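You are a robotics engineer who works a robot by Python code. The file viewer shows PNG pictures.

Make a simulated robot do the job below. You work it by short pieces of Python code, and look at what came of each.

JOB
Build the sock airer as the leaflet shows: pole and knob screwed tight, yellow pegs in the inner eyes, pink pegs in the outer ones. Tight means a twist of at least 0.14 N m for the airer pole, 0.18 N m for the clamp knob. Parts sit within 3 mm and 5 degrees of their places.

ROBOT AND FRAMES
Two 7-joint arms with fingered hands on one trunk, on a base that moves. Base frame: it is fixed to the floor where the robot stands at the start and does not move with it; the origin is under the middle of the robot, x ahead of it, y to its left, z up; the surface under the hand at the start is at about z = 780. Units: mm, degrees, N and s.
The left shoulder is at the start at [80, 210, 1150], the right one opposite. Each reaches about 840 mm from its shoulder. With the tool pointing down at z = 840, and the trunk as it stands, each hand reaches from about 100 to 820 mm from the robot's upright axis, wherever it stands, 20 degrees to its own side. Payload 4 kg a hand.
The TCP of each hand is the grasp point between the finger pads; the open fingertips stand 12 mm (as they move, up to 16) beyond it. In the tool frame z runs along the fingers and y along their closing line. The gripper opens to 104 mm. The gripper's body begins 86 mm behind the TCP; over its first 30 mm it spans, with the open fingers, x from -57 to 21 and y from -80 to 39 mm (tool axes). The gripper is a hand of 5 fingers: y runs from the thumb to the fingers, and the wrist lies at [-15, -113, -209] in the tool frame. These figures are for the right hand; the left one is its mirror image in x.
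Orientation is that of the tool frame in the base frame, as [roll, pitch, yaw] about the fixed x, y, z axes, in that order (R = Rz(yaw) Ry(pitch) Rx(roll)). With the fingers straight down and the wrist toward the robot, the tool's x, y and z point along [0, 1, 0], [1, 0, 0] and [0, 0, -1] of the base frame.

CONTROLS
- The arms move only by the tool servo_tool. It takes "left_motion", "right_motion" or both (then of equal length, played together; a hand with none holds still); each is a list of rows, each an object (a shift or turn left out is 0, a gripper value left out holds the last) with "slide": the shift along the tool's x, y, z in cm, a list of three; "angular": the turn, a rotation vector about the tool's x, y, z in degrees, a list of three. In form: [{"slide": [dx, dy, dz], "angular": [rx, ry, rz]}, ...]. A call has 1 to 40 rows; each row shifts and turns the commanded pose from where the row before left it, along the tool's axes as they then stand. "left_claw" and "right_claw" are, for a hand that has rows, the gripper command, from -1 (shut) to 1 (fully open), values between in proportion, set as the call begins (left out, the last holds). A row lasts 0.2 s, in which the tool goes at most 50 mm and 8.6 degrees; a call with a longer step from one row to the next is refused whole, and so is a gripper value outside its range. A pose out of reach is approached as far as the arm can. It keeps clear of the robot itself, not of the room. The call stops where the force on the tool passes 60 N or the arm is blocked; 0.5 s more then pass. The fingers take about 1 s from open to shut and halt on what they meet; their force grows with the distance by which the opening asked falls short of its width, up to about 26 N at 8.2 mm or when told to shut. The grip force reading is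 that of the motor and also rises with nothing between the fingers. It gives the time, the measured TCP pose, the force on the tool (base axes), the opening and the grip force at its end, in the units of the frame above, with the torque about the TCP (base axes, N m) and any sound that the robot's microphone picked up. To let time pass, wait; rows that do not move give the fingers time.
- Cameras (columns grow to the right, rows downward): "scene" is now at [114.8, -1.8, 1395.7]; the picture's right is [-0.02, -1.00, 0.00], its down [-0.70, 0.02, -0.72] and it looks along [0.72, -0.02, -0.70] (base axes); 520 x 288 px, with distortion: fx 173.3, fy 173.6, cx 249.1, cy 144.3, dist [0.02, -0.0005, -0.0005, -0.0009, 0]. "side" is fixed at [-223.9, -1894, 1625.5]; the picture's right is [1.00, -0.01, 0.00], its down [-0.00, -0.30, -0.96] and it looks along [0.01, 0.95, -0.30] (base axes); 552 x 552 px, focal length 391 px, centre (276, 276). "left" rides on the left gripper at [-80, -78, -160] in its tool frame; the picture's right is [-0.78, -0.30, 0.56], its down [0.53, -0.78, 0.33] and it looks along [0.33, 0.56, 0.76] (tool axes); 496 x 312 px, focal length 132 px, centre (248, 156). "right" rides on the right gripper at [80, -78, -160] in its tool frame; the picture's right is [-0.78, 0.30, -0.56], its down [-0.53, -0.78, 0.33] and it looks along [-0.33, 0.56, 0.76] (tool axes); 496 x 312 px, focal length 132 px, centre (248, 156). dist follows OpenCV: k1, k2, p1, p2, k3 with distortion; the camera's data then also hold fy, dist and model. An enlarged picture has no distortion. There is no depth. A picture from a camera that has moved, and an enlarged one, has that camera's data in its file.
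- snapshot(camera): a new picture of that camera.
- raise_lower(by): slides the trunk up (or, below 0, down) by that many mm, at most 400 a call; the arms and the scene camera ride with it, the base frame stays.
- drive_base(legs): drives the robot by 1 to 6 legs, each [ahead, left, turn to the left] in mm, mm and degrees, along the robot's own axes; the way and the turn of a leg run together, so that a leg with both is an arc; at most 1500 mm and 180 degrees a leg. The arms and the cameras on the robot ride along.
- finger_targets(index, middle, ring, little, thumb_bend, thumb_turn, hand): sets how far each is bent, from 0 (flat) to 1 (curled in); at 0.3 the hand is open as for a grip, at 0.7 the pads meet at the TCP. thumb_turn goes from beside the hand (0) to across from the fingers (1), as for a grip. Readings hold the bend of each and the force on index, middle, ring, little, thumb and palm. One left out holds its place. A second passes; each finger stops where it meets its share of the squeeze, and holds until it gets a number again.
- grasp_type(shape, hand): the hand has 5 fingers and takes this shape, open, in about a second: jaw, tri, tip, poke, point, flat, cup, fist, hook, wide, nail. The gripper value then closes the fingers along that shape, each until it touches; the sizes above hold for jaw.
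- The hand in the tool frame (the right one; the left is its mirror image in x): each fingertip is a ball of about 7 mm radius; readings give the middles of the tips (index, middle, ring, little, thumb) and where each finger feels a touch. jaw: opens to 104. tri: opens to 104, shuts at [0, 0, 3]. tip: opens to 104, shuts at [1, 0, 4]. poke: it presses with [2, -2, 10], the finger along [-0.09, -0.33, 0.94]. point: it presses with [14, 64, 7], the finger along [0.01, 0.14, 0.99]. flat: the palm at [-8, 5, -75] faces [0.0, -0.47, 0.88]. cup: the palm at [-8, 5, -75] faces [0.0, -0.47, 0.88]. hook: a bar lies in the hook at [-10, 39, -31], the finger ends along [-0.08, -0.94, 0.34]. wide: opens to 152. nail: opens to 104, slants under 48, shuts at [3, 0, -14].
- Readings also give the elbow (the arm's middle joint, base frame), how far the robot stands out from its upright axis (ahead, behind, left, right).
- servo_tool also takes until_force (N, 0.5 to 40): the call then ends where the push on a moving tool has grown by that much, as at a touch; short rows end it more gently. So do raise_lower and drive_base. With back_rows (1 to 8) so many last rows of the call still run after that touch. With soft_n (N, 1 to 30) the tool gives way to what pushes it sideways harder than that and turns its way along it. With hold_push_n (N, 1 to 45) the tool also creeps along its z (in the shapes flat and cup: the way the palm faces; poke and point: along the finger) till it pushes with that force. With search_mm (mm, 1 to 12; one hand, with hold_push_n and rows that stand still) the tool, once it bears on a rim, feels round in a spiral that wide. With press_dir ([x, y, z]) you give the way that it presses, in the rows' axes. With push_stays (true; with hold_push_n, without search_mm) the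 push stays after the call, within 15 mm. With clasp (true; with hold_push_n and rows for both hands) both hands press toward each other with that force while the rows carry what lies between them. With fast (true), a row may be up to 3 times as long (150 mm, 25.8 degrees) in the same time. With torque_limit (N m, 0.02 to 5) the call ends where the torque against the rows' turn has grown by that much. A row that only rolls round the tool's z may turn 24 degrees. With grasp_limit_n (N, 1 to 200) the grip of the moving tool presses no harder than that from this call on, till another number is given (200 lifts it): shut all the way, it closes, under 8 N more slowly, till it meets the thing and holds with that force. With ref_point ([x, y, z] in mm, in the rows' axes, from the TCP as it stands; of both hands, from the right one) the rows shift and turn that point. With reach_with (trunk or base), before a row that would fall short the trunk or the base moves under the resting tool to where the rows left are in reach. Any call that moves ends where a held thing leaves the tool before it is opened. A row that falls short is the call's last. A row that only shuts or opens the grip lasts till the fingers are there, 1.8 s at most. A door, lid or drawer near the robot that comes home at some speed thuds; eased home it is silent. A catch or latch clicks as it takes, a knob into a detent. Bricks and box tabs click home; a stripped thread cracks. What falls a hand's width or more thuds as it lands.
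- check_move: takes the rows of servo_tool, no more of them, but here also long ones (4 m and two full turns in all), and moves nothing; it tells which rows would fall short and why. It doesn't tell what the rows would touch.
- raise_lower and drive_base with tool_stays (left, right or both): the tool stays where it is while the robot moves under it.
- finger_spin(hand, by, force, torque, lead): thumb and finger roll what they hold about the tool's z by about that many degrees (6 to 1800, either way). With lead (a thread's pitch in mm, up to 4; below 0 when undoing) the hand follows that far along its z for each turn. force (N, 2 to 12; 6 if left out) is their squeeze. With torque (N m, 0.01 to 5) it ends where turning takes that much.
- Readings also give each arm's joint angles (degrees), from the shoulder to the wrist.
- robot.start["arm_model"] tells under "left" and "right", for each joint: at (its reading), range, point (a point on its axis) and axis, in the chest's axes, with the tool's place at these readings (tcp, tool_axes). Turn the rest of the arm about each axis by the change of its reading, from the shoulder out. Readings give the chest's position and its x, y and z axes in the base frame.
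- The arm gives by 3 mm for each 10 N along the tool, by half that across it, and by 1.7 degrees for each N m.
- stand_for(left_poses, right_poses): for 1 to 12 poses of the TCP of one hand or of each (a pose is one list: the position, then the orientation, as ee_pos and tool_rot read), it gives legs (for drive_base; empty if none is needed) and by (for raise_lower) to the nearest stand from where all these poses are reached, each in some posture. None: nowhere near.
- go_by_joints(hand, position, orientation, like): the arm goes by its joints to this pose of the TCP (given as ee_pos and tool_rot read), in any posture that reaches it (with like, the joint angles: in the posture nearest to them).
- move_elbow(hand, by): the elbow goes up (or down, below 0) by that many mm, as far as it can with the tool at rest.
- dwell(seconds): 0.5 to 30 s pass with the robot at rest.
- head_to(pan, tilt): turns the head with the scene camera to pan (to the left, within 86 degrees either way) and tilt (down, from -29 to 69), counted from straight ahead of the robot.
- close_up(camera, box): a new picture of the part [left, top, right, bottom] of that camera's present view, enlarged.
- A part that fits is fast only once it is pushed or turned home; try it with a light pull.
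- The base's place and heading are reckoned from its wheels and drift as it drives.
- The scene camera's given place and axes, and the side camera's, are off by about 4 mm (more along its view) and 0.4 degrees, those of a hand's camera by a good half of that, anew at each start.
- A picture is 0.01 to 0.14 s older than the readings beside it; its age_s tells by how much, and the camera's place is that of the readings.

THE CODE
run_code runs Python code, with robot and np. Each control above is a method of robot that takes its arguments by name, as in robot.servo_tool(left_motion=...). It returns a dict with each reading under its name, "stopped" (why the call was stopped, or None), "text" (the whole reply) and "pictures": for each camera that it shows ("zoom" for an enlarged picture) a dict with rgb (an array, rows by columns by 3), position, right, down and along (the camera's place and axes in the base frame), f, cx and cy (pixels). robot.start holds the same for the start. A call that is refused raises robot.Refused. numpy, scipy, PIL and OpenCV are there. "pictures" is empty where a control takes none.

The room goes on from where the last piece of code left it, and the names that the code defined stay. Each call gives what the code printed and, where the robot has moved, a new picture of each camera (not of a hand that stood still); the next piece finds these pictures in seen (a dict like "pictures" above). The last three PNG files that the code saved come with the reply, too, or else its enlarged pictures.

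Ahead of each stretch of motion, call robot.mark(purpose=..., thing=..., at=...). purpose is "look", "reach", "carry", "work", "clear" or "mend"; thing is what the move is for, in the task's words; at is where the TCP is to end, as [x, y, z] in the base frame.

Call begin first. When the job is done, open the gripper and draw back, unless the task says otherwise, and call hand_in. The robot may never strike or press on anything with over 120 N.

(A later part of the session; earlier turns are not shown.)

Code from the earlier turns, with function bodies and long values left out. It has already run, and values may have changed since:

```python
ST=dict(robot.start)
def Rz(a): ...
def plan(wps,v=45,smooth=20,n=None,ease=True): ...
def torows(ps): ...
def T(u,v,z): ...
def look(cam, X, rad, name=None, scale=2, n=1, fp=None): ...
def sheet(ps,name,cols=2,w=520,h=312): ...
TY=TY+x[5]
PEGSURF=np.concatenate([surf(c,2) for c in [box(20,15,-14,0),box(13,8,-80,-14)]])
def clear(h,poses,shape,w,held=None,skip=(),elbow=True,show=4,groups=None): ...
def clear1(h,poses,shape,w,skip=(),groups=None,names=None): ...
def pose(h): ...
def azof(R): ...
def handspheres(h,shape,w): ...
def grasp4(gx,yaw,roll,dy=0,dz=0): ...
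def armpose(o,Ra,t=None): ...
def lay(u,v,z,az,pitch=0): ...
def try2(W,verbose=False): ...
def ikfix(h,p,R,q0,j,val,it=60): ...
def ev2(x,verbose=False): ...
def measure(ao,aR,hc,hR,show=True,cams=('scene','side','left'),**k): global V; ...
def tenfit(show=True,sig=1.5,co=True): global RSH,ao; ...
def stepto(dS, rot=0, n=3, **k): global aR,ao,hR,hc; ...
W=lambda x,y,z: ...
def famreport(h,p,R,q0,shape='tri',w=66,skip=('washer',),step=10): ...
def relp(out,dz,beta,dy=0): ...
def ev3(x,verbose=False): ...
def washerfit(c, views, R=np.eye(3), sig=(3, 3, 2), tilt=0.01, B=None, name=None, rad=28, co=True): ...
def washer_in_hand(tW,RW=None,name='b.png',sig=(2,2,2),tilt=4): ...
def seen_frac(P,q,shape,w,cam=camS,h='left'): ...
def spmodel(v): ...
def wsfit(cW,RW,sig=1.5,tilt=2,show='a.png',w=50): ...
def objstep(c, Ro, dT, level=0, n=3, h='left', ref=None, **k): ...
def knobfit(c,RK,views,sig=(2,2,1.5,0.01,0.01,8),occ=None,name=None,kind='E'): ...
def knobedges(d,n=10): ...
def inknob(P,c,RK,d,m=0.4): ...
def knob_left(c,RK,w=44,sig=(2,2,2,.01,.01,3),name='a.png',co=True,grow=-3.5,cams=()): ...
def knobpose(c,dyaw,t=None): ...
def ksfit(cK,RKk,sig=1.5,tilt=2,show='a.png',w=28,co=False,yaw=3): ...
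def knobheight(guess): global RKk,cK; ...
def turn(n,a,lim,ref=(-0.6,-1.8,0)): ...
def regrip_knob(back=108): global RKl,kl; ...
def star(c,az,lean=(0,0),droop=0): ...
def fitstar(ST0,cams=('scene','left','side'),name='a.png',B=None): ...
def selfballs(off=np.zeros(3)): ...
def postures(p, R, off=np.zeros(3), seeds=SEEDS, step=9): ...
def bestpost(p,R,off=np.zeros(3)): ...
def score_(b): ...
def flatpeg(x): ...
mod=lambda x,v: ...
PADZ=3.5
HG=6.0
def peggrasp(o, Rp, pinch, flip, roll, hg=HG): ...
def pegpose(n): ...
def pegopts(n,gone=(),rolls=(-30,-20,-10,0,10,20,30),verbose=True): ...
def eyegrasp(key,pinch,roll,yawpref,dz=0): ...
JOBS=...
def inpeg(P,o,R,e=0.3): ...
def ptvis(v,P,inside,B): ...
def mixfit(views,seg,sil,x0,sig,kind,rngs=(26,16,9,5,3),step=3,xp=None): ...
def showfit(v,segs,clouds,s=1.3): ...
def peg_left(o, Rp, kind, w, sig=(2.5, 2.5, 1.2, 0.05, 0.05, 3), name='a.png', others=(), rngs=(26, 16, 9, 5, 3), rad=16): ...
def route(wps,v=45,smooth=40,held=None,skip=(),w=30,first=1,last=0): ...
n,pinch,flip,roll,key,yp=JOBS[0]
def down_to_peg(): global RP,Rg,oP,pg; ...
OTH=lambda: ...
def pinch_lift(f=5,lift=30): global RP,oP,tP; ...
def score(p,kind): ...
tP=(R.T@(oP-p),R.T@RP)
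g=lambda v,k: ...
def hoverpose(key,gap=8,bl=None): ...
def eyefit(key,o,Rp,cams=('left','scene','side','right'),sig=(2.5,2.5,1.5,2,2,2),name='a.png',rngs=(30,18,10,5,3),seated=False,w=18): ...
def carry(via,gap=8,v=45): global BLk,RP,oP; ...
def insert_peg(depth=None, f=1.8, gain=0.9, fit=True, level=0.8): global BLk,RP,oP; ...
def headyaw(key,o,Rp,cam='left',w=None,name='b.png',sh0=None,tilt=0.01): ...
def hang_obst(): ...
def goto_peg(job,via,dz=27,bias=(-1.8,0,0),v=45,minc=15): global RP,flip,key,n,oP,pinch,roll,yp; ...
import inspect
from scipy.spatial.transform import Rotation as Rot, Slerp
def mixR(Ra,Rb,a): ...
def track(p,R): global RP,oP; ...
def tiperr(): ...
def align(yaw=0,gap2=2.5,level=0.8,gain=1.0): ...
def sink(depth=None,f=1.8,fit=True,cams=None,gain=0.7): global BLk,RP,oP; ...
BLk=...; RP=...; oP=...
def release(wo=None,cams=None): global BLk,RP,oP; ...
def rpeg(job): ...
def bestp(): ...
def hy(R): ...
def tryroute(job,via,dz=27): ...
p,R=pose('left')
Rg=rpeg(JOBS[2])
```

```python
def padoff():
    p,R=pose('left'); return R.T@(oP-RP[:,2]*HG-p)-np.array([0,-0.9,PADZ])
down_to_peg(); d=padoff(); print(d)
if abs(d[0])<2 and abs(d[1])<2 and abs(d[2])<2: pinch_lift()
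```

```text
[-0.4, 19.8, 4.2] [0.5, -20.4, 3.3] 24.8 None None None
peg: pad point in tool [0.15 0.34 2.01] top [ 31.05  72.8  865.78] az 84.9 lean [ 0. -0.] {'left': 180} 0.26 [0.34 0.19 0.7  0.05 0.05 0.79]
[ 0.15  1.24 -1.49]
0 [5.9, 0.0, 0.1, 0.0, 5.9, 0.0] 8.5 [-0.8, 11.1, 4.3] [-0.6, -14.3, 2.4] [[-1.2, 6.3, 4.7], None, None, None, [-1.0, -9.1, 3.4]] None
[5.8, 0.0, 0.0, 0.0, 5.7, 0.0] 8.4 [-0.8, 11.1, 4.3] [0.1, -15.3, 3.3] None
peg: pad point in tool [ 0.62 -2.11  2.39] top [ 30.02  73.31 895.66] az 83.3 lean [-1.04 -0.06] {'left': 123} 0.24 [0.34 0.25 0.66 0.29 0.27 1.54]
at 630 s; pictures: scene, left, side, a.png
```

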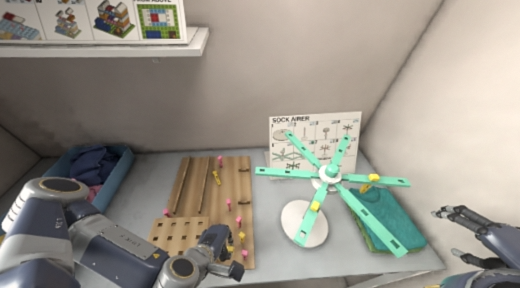

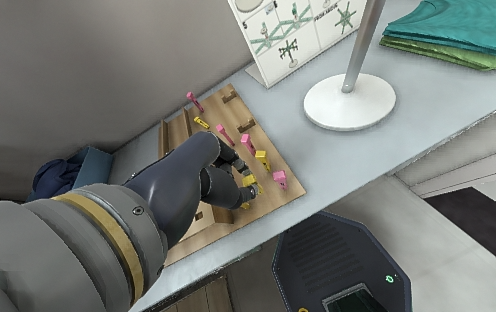

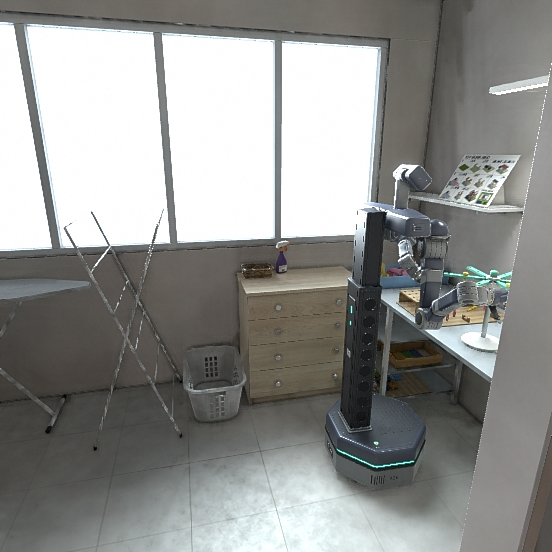

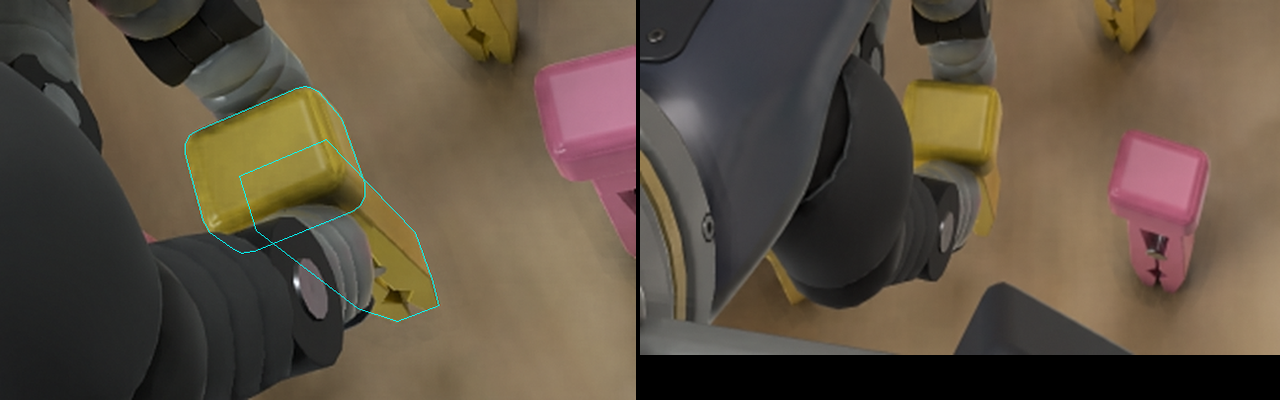

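```python
p,R=pose('left'); Rh=hoverpose(key)[1]; CAMS=('left','scene','side','right')
carry([(p+[0,0,70],R),(T(85,70,1060),Rh),(T(110,25,1205),Rh),(T(145,-55,1218),Rh)])
yw=headyaw(key,oP,RP,name=None)[0]
```

```text
12 rows; every row is in reach | e 0.2 end q [  4. 105. -74. 100.  71. -91.  96.] elbow [ 128.  274. 1319.] [(25, 'P1', 'held', 1), (26, 'Y1', 'held', 1), (34, 'placed', 'held', 9), (36, 'P2', 'held', 1), (52, 'Y3', 'held', 2)]
12 rows; err [-0.85 -1.18  0.01] [ 0.46 -0.02  0.01]
left t 632.9 pos [750.6, -145.5, 1181.0] rot [-178.8, 14.8, 95.1] F [0.0, 0.0, -0.8] T [0.0, -0.03, 0.0] open 8.0 grip 4.2 ff [5.5, 0.0, 0.0, 0.1, 5.6, 0.1] q [3.8, 105.4, -74.0, 100.2, 71.2, -91.6, 96.4] elbow [657.8, 208.5, 1322.1] stopped None
  > left joints allow a turn about the tool's z of: [190.0, -60.0]
[-1.3, 10.2, 3.7] [0.4, -13.4, 2.6] None
tip-eye (out,left,up) [-0.    0.61  7.79] top-eye [-0.39 -0.09 87.52] axis at eye [0.04 0.68] lean [-0.28 -0.5 ] yaw 0.3
   {'left': 200, 'scene': 206, 'side': 138} {'left': 103, 'scene': 132, 'side': 175} 0.43 sd [0.32 0.32 0.36 0.24 0.25 0.98] shifts [-0.58 -0.85 -0.7   0.27 -0.17  0.14  0.42 -0.2   0.13]
left (1, 0) yaw 0.6 top-eye [-0.35 -0.12 87.49] {} {'left': 157} 0.37 sd 0.25
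at 633 s; pictures: scene, left, side, a.png
```

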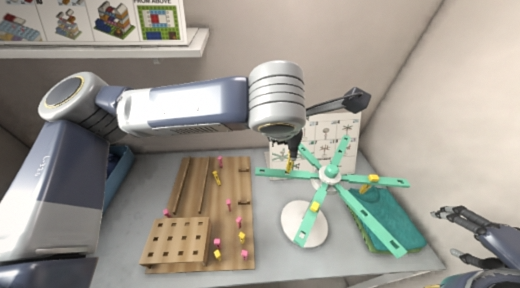

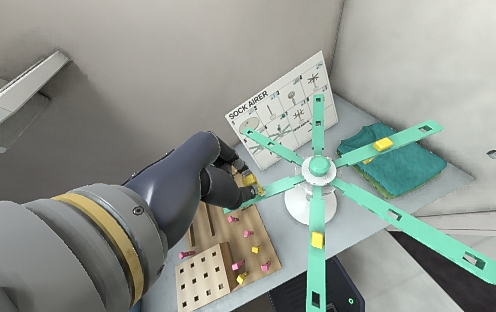

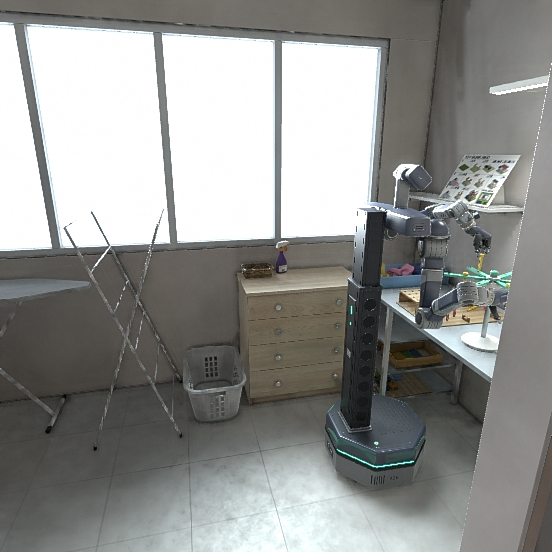

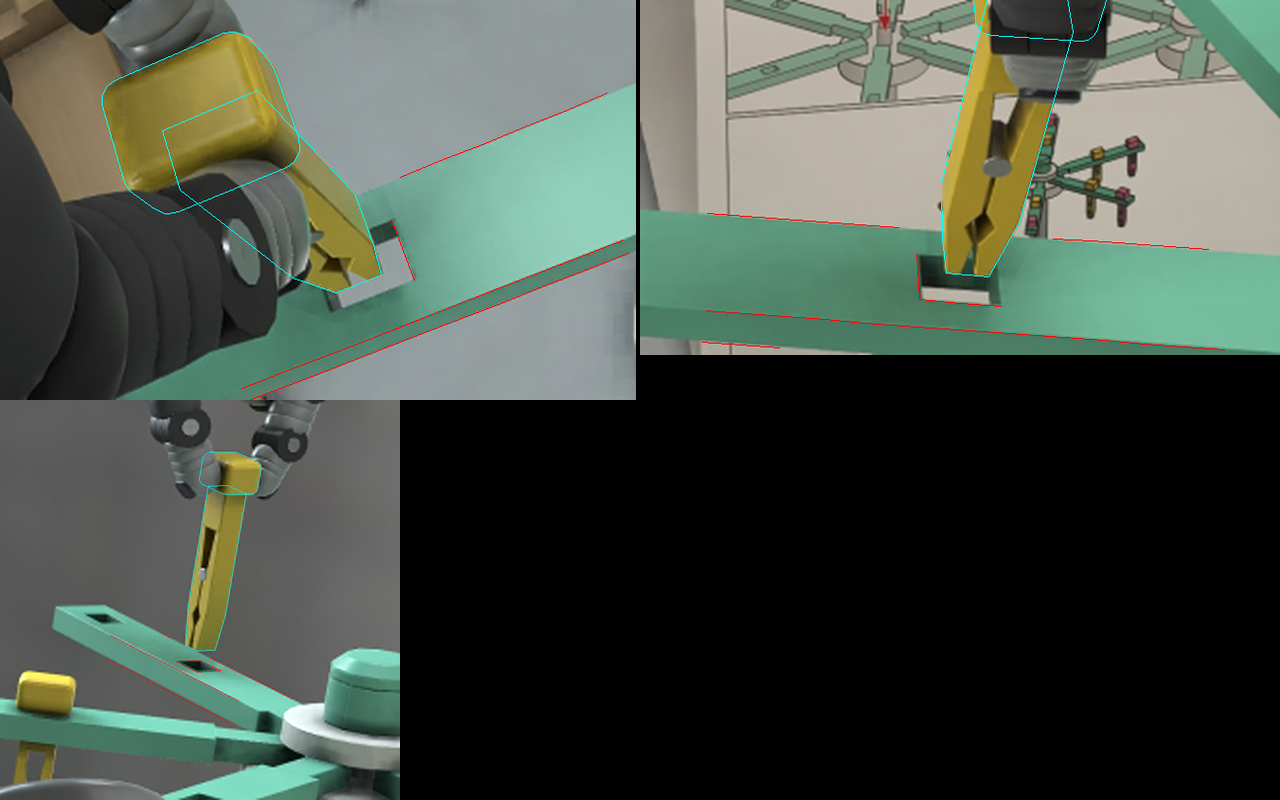

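```python
sink(gain=0.9); yw=headyaw(key,oP,RP,name=None)[0]
```

```text
17 rows; sank 71.8 of 74.3 side err [1.73 0.87] stopped in row 17 (lef [-0.2, 0.4, 1.3] [6.4, 0.1, 0.1, 0.1, 5.3, 0.0] [[0.2, 7.0, 5.5], None, None, None, [0.3, -9.1, 2.6]] None
tip-eye (out,left,up) [  0.02   1.52 -64.94] top-eye [ 0.56 -1.18 14.74] axis at eye [ 0.46 -0.68] lean [ 0.39 -1.94] yaw -0.1
   {'left': 76, 'scene': 81, 'side': 89} {'left': 116, 'scene': 40, 'side': 54} 0.43 sd [0.32 0.53 0.49 0.32 0.27 1.08] shifts [ 0.42 -0.51 -0.18  0.42  0.17  0.26  0.69 -0.27  0.34]
left (1, 0) yaw -0.1 top-eye [ 0.56 -1.08 14.76] {'left': 35} {'left': 115} 0.51 sd 0.27
at 637 s; pictures: scene, left, side, a.png
```

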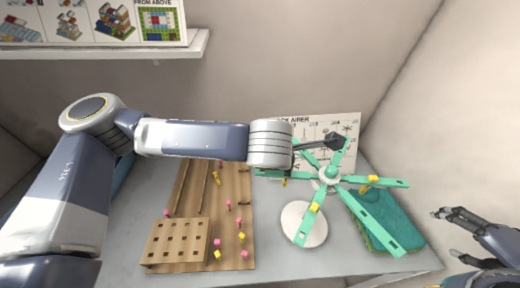

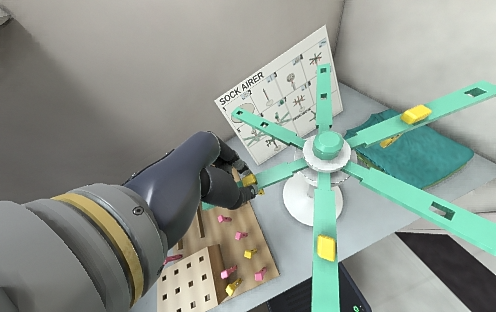

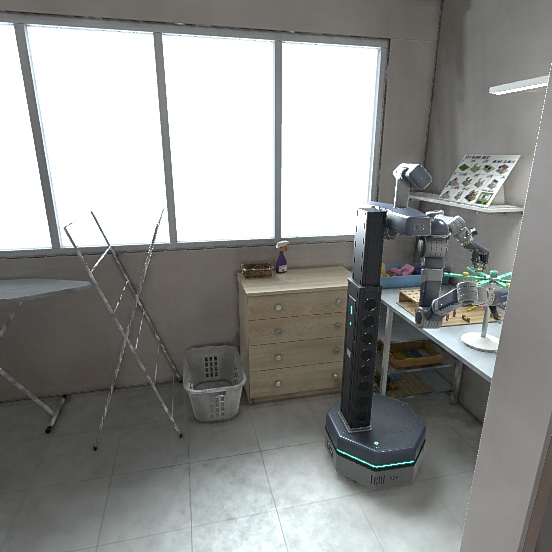

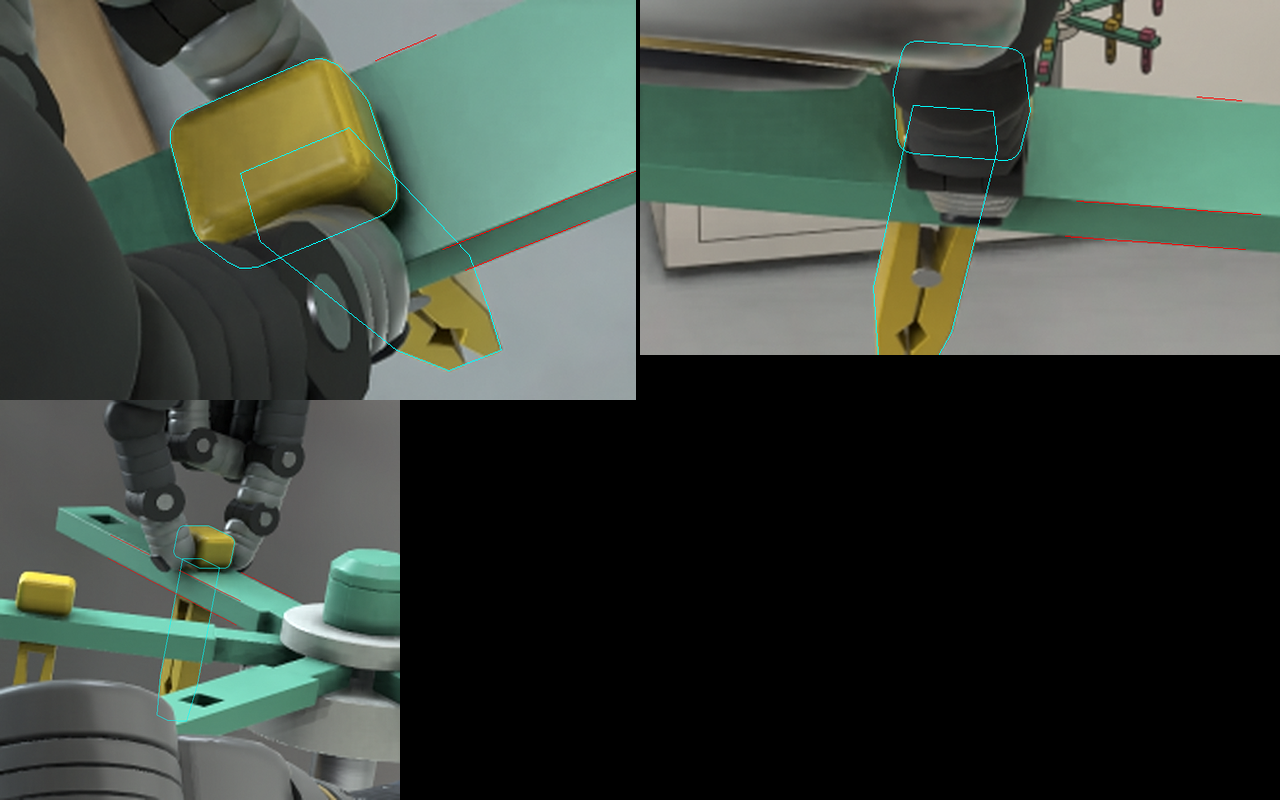

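```python
release(); headyaw(key,oP,RP,name=None)
hang_obst(); p,R=pose('left'); Rg=rpeg(JOBS[3])
tryroute(JOBS[3],[(T(125,15,1160),mixR(R,Rg,0.2)),(T(85,100,1050),mixR(R,Rg,0.8))])
```

```text
24.6 [0.0, 0.0, 0.1, 0.0, 0.1, 0.1] None
tip-eye (out,left,up) [ -0.    -0.31 -65.86] top-eye [ 0.03 -0.65 13.87] axis at eye [ 0.02 -0.59] lean [ 0.02 -0.25] yaw -0.5
   {'left': 64, 'scene': 81, 'side': 86} {'left': 108, 'scene': 48, 'side': 53} 0.36 sd [0.26 0.45 0.34 0.29 0.28 1.14] shifts [ 0.31 -0.53  0.43  0.55  0.17  0.35  0.67 -0.23  0.45]
left (1, 0) yaw -0.6 top-eye [ 0.04 -0.5  13.88] {'left': 18} {'left': 200} 0.26 sd 0.21
every row is in reach
13 rows; every row is in reach | e 0.2 end q [  86.   53. -123.  116.   72.  -52.  -18.] elbow [-159.  481. 1077.] [(35, 'Y1', 'thumbtip', 10), (38, 'P2', 'indextip', 10), (41, 'placed', 'indextip', 3), (46, 'rack', 'thumbtip', 10), (57, 'hung', 'indextip', 2)]
at 639 s; pictures: scene, left, side, a.png
```

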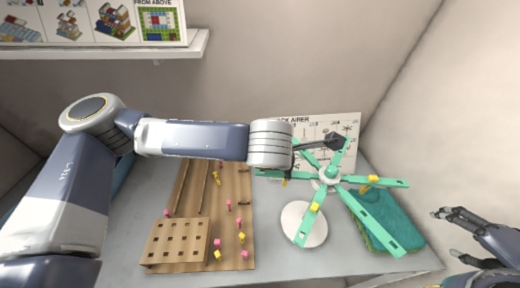

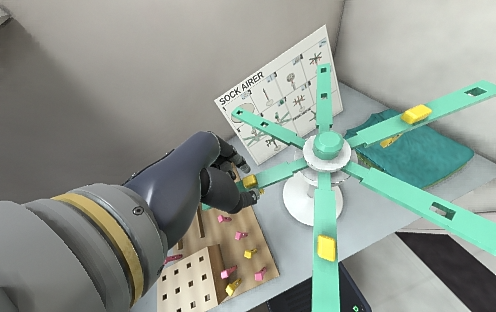

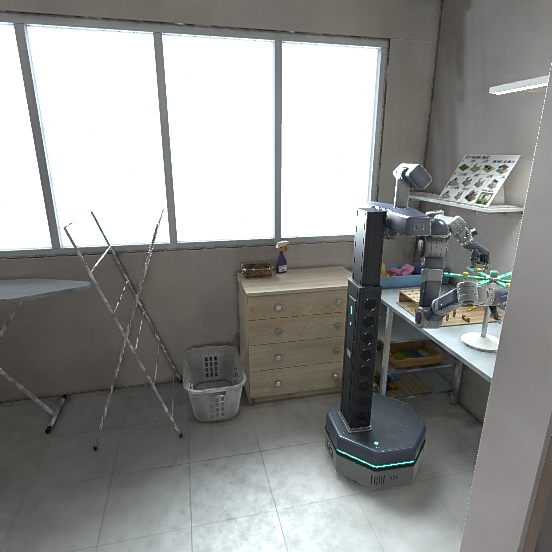

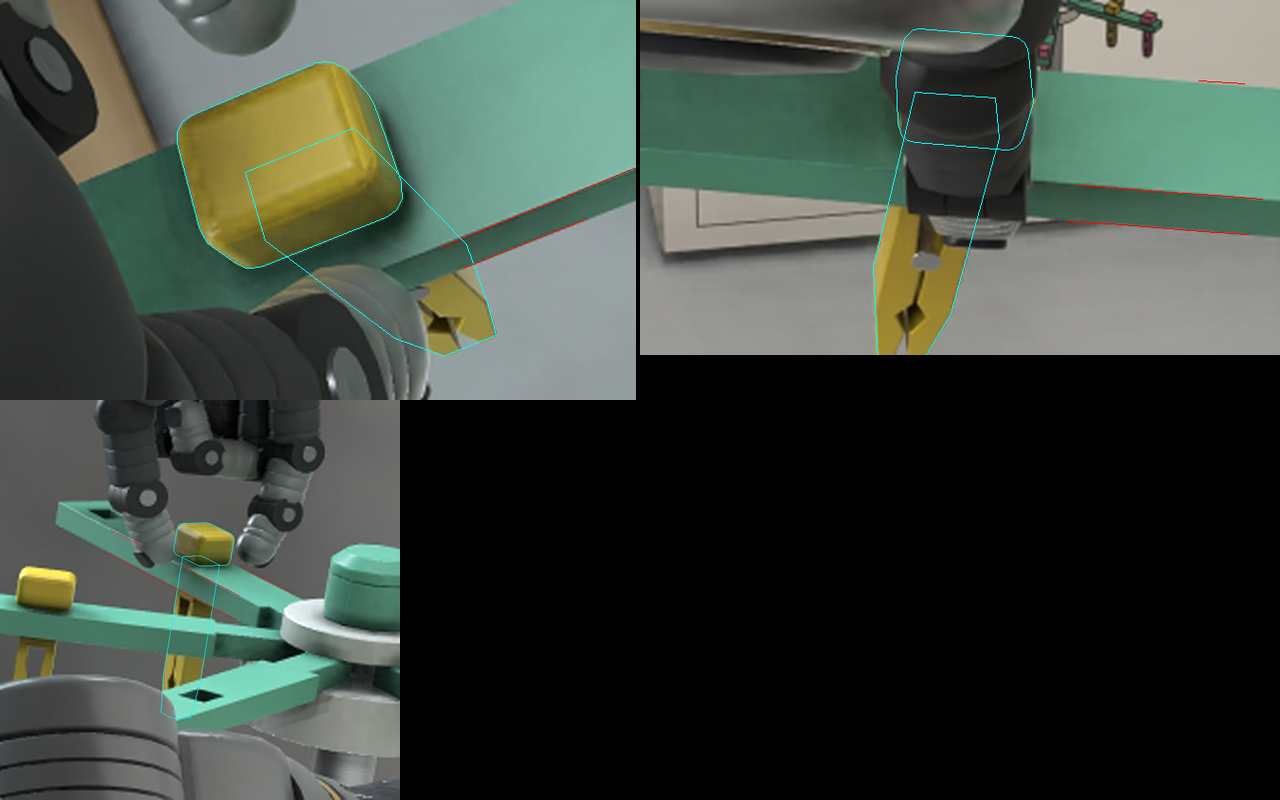

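```python
goto_peg(JOBS[3],[(T(125,15,1160),mixR(R,Rg,0.2)),(T(85,100,1050),mixR(R,Rg,0.8))])
pg,Rg=peggrasp(oP,RP,pinch,flip,roll); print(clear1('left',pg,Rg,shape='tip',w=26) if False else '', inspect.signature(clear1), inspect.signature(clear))
```

```text
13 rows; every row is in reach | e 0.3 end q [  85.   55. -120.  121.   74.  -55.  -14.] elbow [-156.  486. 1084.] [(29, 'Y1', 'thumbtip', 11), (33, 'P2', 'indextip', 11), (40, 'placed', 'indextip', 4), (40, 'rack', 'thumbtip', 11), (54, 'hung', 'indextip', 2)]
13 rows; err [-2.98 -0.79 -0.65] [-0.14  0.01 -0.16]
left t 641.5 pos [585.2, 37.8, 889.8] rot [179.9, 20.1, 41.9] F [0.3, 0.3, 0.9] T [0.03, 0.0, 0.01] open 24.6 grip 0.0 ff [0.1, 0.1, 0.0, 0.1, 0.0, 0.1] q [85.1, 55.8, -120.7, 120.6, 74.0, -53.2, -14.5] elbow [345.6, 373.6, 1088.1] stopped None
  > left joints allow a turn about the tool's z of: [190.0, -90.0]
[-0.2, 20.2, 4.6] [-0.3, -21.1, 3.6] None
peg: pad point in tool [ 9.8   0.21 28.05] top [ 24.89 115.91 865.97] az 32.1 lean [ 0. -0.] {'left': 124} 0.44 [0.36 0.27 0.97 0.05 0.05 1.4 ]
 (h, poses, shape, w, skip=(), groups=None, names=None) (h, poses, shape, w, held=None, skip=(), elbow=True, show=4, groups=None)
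at 642 s; pictures: scene, left, side, a.png
```

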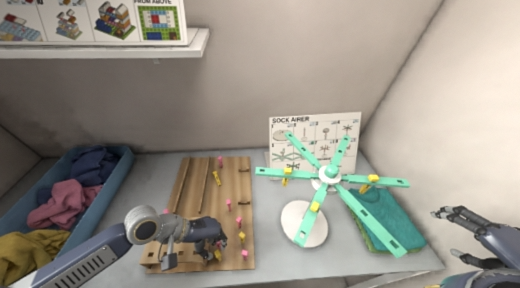

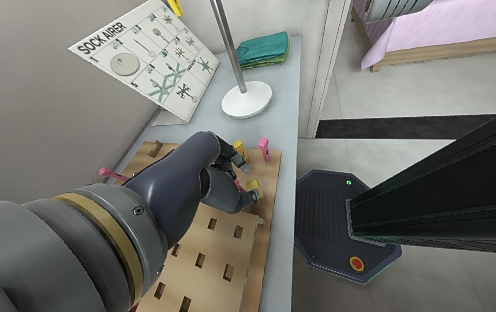

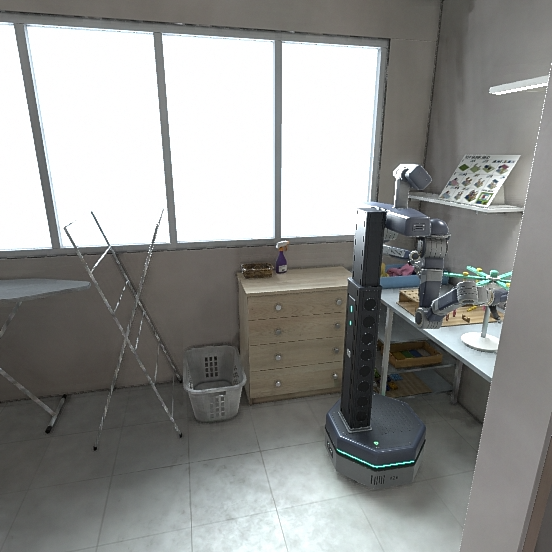

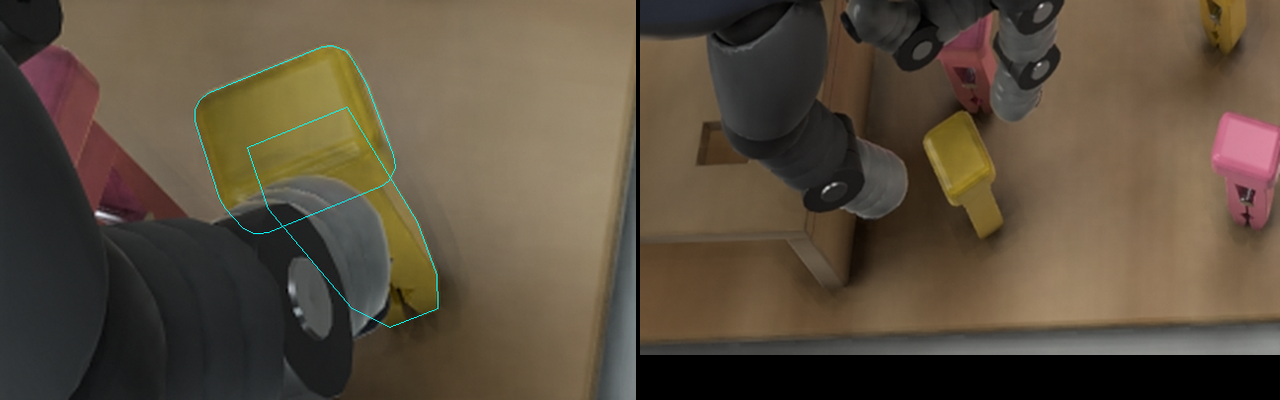

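```python
o_,R_=pegpose(n); print(clear1('left',[peggrasp(o_,R_,pinch,flip,roll)],'tip',26,skip=(n,)))
down_to_peg(); d=padoff(); print(d)
```

```text
(10.2, 'P2', 'indextip')
[-0.2, 20.2, 4.6] [-0.3, -21.1, 3.6] 24.6 None None None
peg: pad point in tool [-0.07 -1.48  5.09] top [ 25.86 117.11 865.87] az 32.0 lean [ 0.01 -0.  ] {'left': 136} 0.45 [0.37 0.25 0.83 0.05 0.05 0.84]
[-0.07 -0.58  1.59]
at 643 s; pictures: scene, left, side, a.png
```

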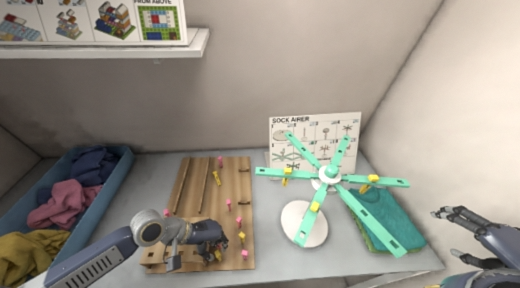

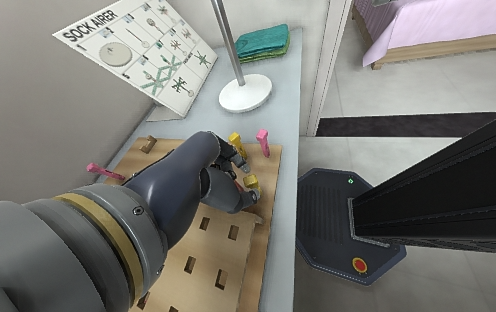

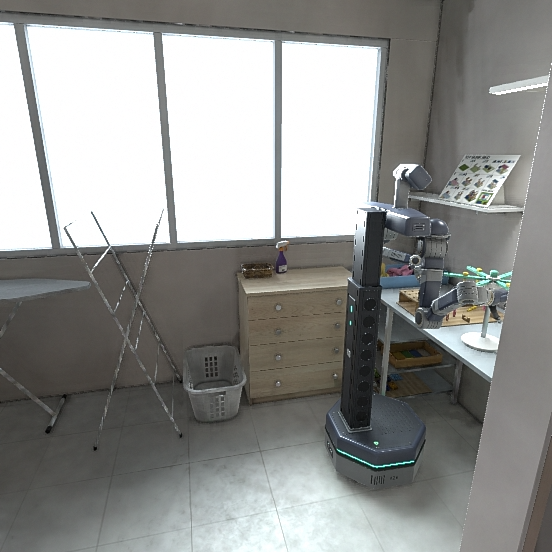

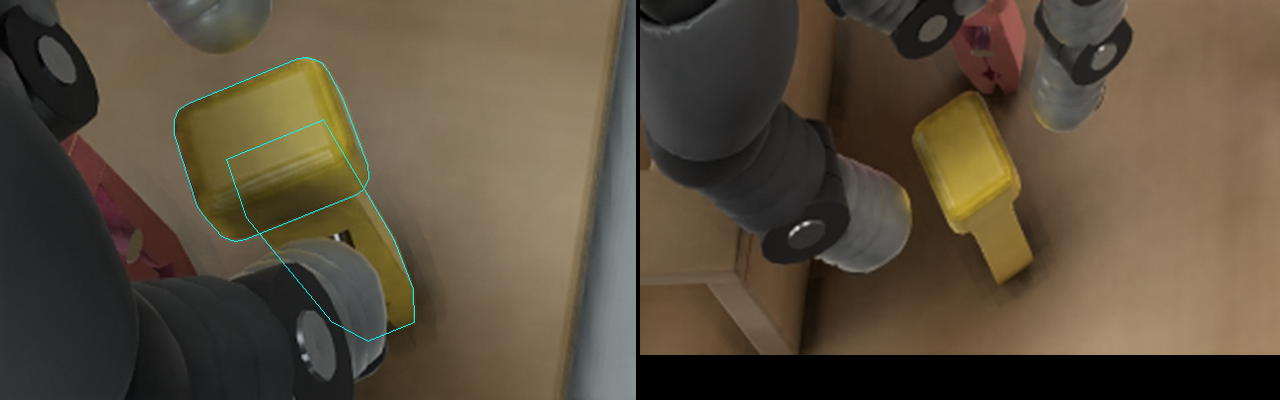

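```python
pinch_lift()
p,R=pose('left'); hp=hoverpose(key); Rh=hp[1]
via=[(p+[0,0,70],R),(T(75,90,1070),Rh),(T(80,20,1210),Rh),(T(55,-170,1222),Rh)]
route(via+[(hp[0]+[0,0,16],hp[1]),hp,(hp[0]-[0,0,75],hp[1])],held=PEGSURF@tP[1].T+tP[0],w=20,last=4)
```

```text
0 [4.3, 0.0, 0.1, 0.0, 4.3, 0.0] 6.2 [-1.0, 8.6, 5.0] [-0.2, -12.3, 2.1] [[-1.2, 8.3, 5.8], None, None, None, [0.2, -6.9, 1.9]] None
[5.6, 0.0, 0.1, 0.0, 5.4, 0.1] 6.1 [-1.0, 8.6, 5.0] [0.9, -13.1, 2.6] None
peg: pad point in tool [-0.63 -0.56  3.95] top [ 26.78 114.6  897.94] az 31.5 lean [-0.76 -3.26] {'left': 124} 0.98 [0.34 0.32 0.66 0.46 0.51 2.25]
17 rows; every row is in reach | e 0.1 end q [-10.  95. -87.  86.  90. -49.  39.] elbow [ 136.  199. 1270.] [(17, 'P2', 'held', 1), (32, 'hung', 'held', 11), (36, 'rack', 'held', 1), (44, 'placed', 'held', 11), (67, 'P1', 'held', 1)]
at 645 s; pictures: scene, left, side, a.png
```

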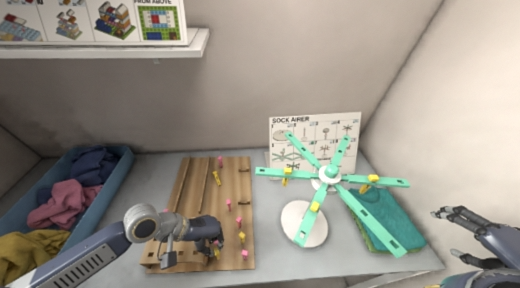

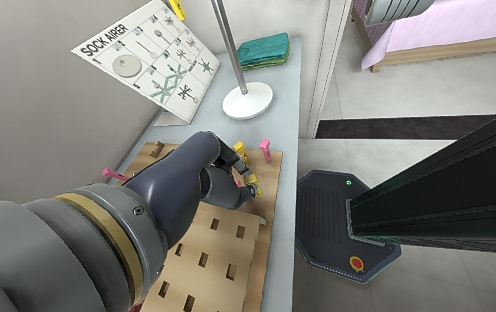

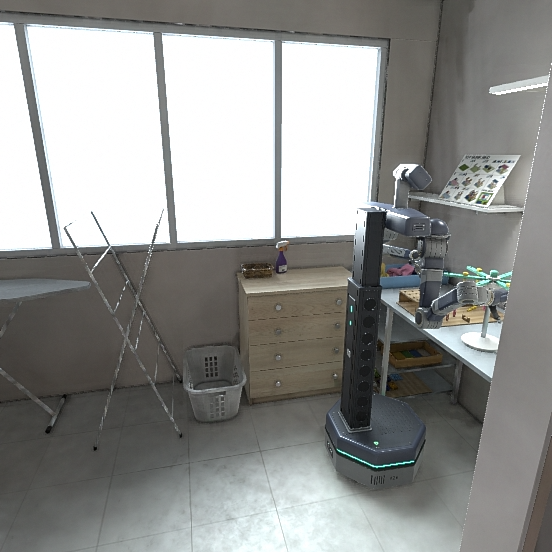

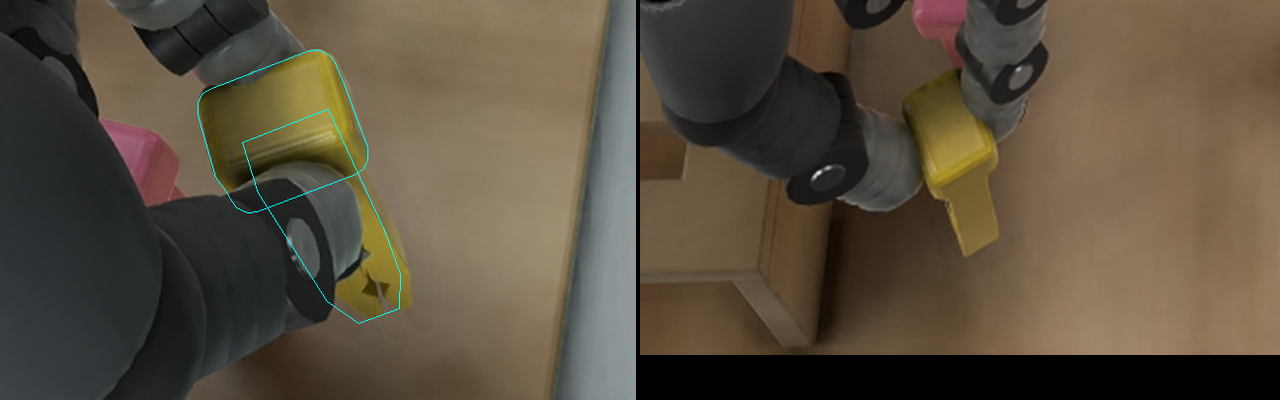

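```python
o2,R2,im=peg_left(oP,RP,'Y',16,sig=(2,2,1.5,8,8,6),name=None,others=OTH(),rngs=(40,26,16,9,5,3,3),rad=20)
sheet([im,look('scene',[oP,oP-RP[:,2]*80],14,n=3),look('left',[oP],22,n=3),look('side',[oP,oP-RP[:,2]*80],25,n=2)],'a.png',2,640,480)
print(ST['left_bend'],ST['left_touch'],ST['left_fingertips'])
```

```text
peg: pad point in tool [-0.51 -0.25  4.24] top [ 27.12 114.4  897.64] az 29.5 lean [ 0.79 -2.67] {'left': 114} 0.61 [0.56 0.43 1.26 0.46 0.36 2.63]
[0.67, 1.0, 1.0, 1.0, 0.65, 1.0] [[-1.0, 6.9, 5.7], None, None, None, [-0.4, -7.6, 3.1]] [[-1.0, 8.6, 5.0], [8.7, -1.7, -57.4], [24.7, -4.2, -62.3], [36.5, -6.5, -70.1], [0.9, -13.1, 2.6]]
at 645 s; pictures: a.png
```

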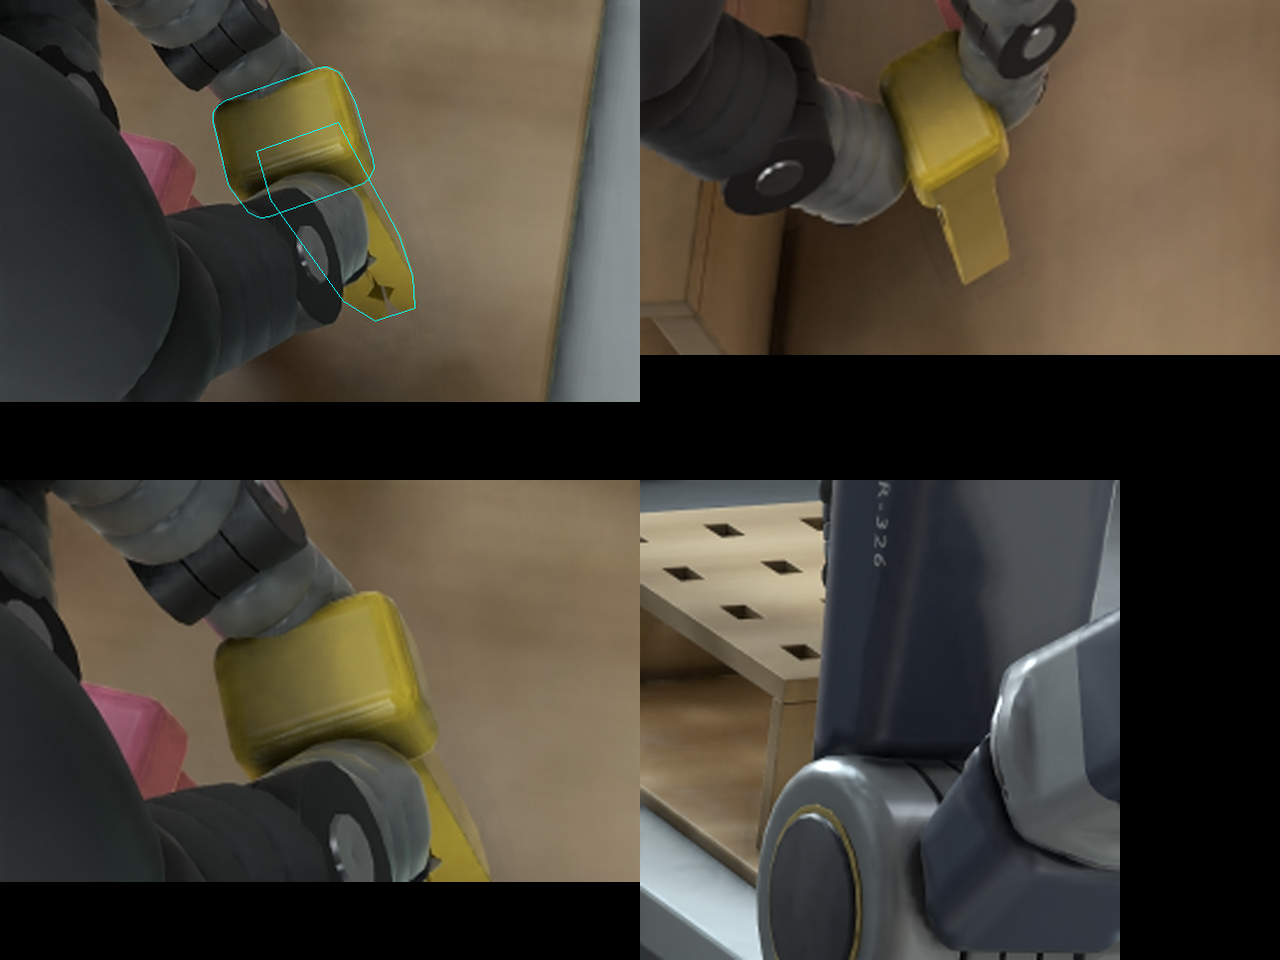

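```python
oP,RP=o2,R2; p,R=pose('left'); tP=(R.T@(oP-p),R.T@RP); Rh=hoverpose(key)[1]
carry([(p+[0,0,70],R),(T(75,90,1070),Rh),(T(80,20,1210),Rh),(T(55,-170,1222),Rh)])
yw=headyaw(key,oP,RP,name=None)[0]
```

```text
16 rows; every row is in reach | e 0.1 end q [-12. 103. -80.  84.  94. -58.  42.] elbow [ 130.  194. 1312.] [(19, 'P2', 'held', 1), (31, 'hung', 'held', 11), (36, 'rack', 'held', 1), (37, 'placed', 'held', 13), (66, 'P1', 'held', 1)]
16 rows; err [-1.91  1.13 -1.39] [ 0.06 -0.47  0.21]
left t 649.0 pos [661.6, -314.6, 1179.2] rot [176.9, 20.4, 34.6] F [0.0, 0.2, -0.5] T [-0.01, -0.01, 0.0] open 6.1 grip 5.0 ff [5.0, 0.0, 0.0, 0.0, 5.1, 0.0] q [-11.1, 103.2, -80.7, 85.1, 93.6, -56.8, 42.8] elbow [673.3, 133.7, 1314.9] stopped None
  > left joints allow a turn about the tool's z of: [110.0, -20.0]
[-1.3, 7.9, 5.0] [-0.9, -14.6, 3.0] None
tip-eye (out,left,up) [ 2.09 -2.83  5.76] top-eye [ 1.3  -2.14 85.49] axis at eye [ 2.14 -2.88] lean [-0.56  0.5 ] yaw 0.0
   {'left': 181, 'scene': 231, 'side': 30, 'right': 106} {'left': 124, 'scene': 149, 'side': 156, 'right': 136} 0.41 sd [0.41 0.36 0.27 0.21 0.24 0.67] shifts [-0.7  -0.47 -0.55  0.22  0.05  0.08 -0.07  0.14  0.35 -0.74 -0.32  3.44]
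left (3, 0) yaw 1.0 top-eye [ 1.31 -1.96 85.44] {'left': 13} {'left': 160} 1.02 sd 0.61
at 649 s; pictures: scene, left, side, a.png
```

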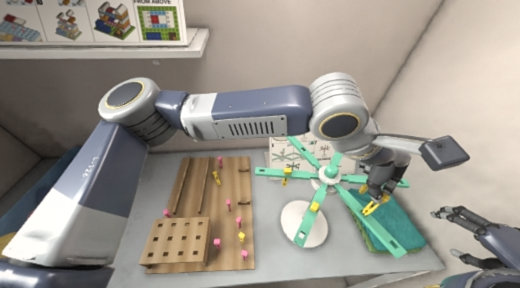

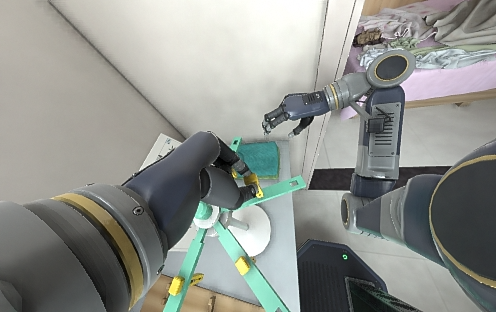

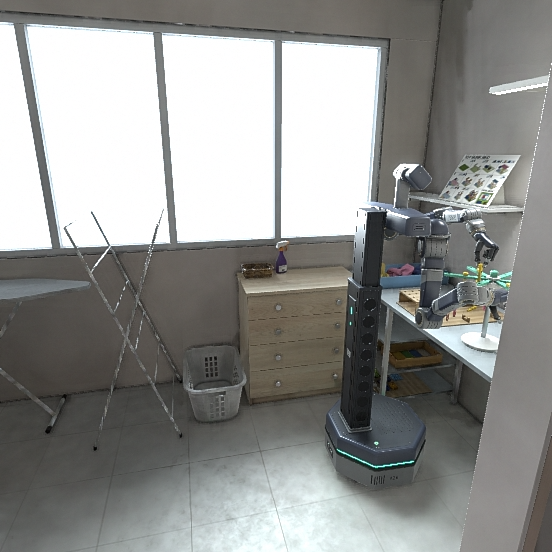

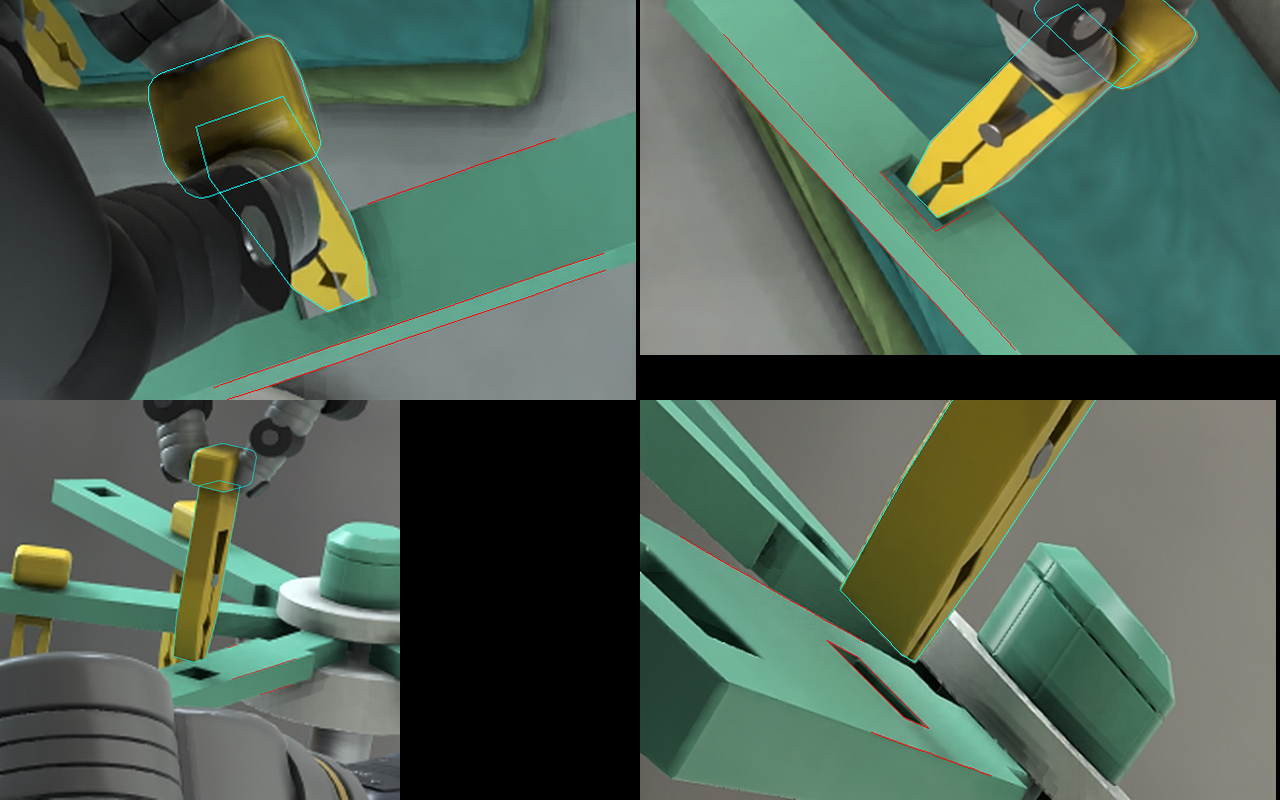

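```python
def put(yaw=0):
    global oP,RP,BLk
    e=tiperr()
    if abs(e[1])>1.0 or abs(e[0])>2 or abs(yaw)>1.5 or np.degrees(np.linalg.norm(RP[:2,2]))>2:
        f0=np.array(ST['left_fingertips'])[[0,4]]; align(yaw); e=tiperr(); df=np.abs(np.array(ST['left_fingertips'])[[0,4]]-f0).max()
        if df>0.3 or abs(yaw)>3: oP,RP,BLk=eyefit(key,oP,RP,cams=CAMS); e=tiperr()
        if abs(e[1])>1.2 or abs(e[0])>2.5: print('not centred'); return False
    sink(gain=0.85); print(headyaw(key,oP,RP,name=None)[0]); return True
put()
```

```text
align rv [0. 0. 0.] tip now [-1.34  1.    2.09] None [-1.3, 7.9, 5.0] [-0.9, -14.6, 3.0]
17 rows; sank 65.8 of 68.6 side err [-0.05 -0.44] stopped in row 17 (lef [1.0, -0.3, 0.1] [5.3, 0.0, 0.0, 0.0, 5.2, 0.1] [[-1.6, 6.5, 4.2], None, None, None, [-0.6, -7.9, 3.0]] None
tip-eye (out,left,up) [ -0.59   0.07 -63.17] top-eye [ 0.52 -0.82 16.55] axis at eye [ 0.29 -0.64] lean [ 0.8  -0.65] yaw 2.2
   {'left': 83, 'scene': 141, 'side': 18, 'right': 52} {'left': 150, 'scene': 138, 'side': 22, 'right': 144} 0.49 sd [0.43 0.33 0.22 0.25 0.2  0.97] shifts [ 1.08 -0.85 -0.48  0.2  -0.46  0.33 -0.04  0.01 -0.07  1.17  0.44  3.21]
left (3, 0) yaw -0.9 top-eye [ 0.49 -0.64 16.49] {'left': 83} {'left': 162} 1.04 sd 0.52
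-0.8871994000176073
at 654 s; pictures: scene, left, side, a.png
```

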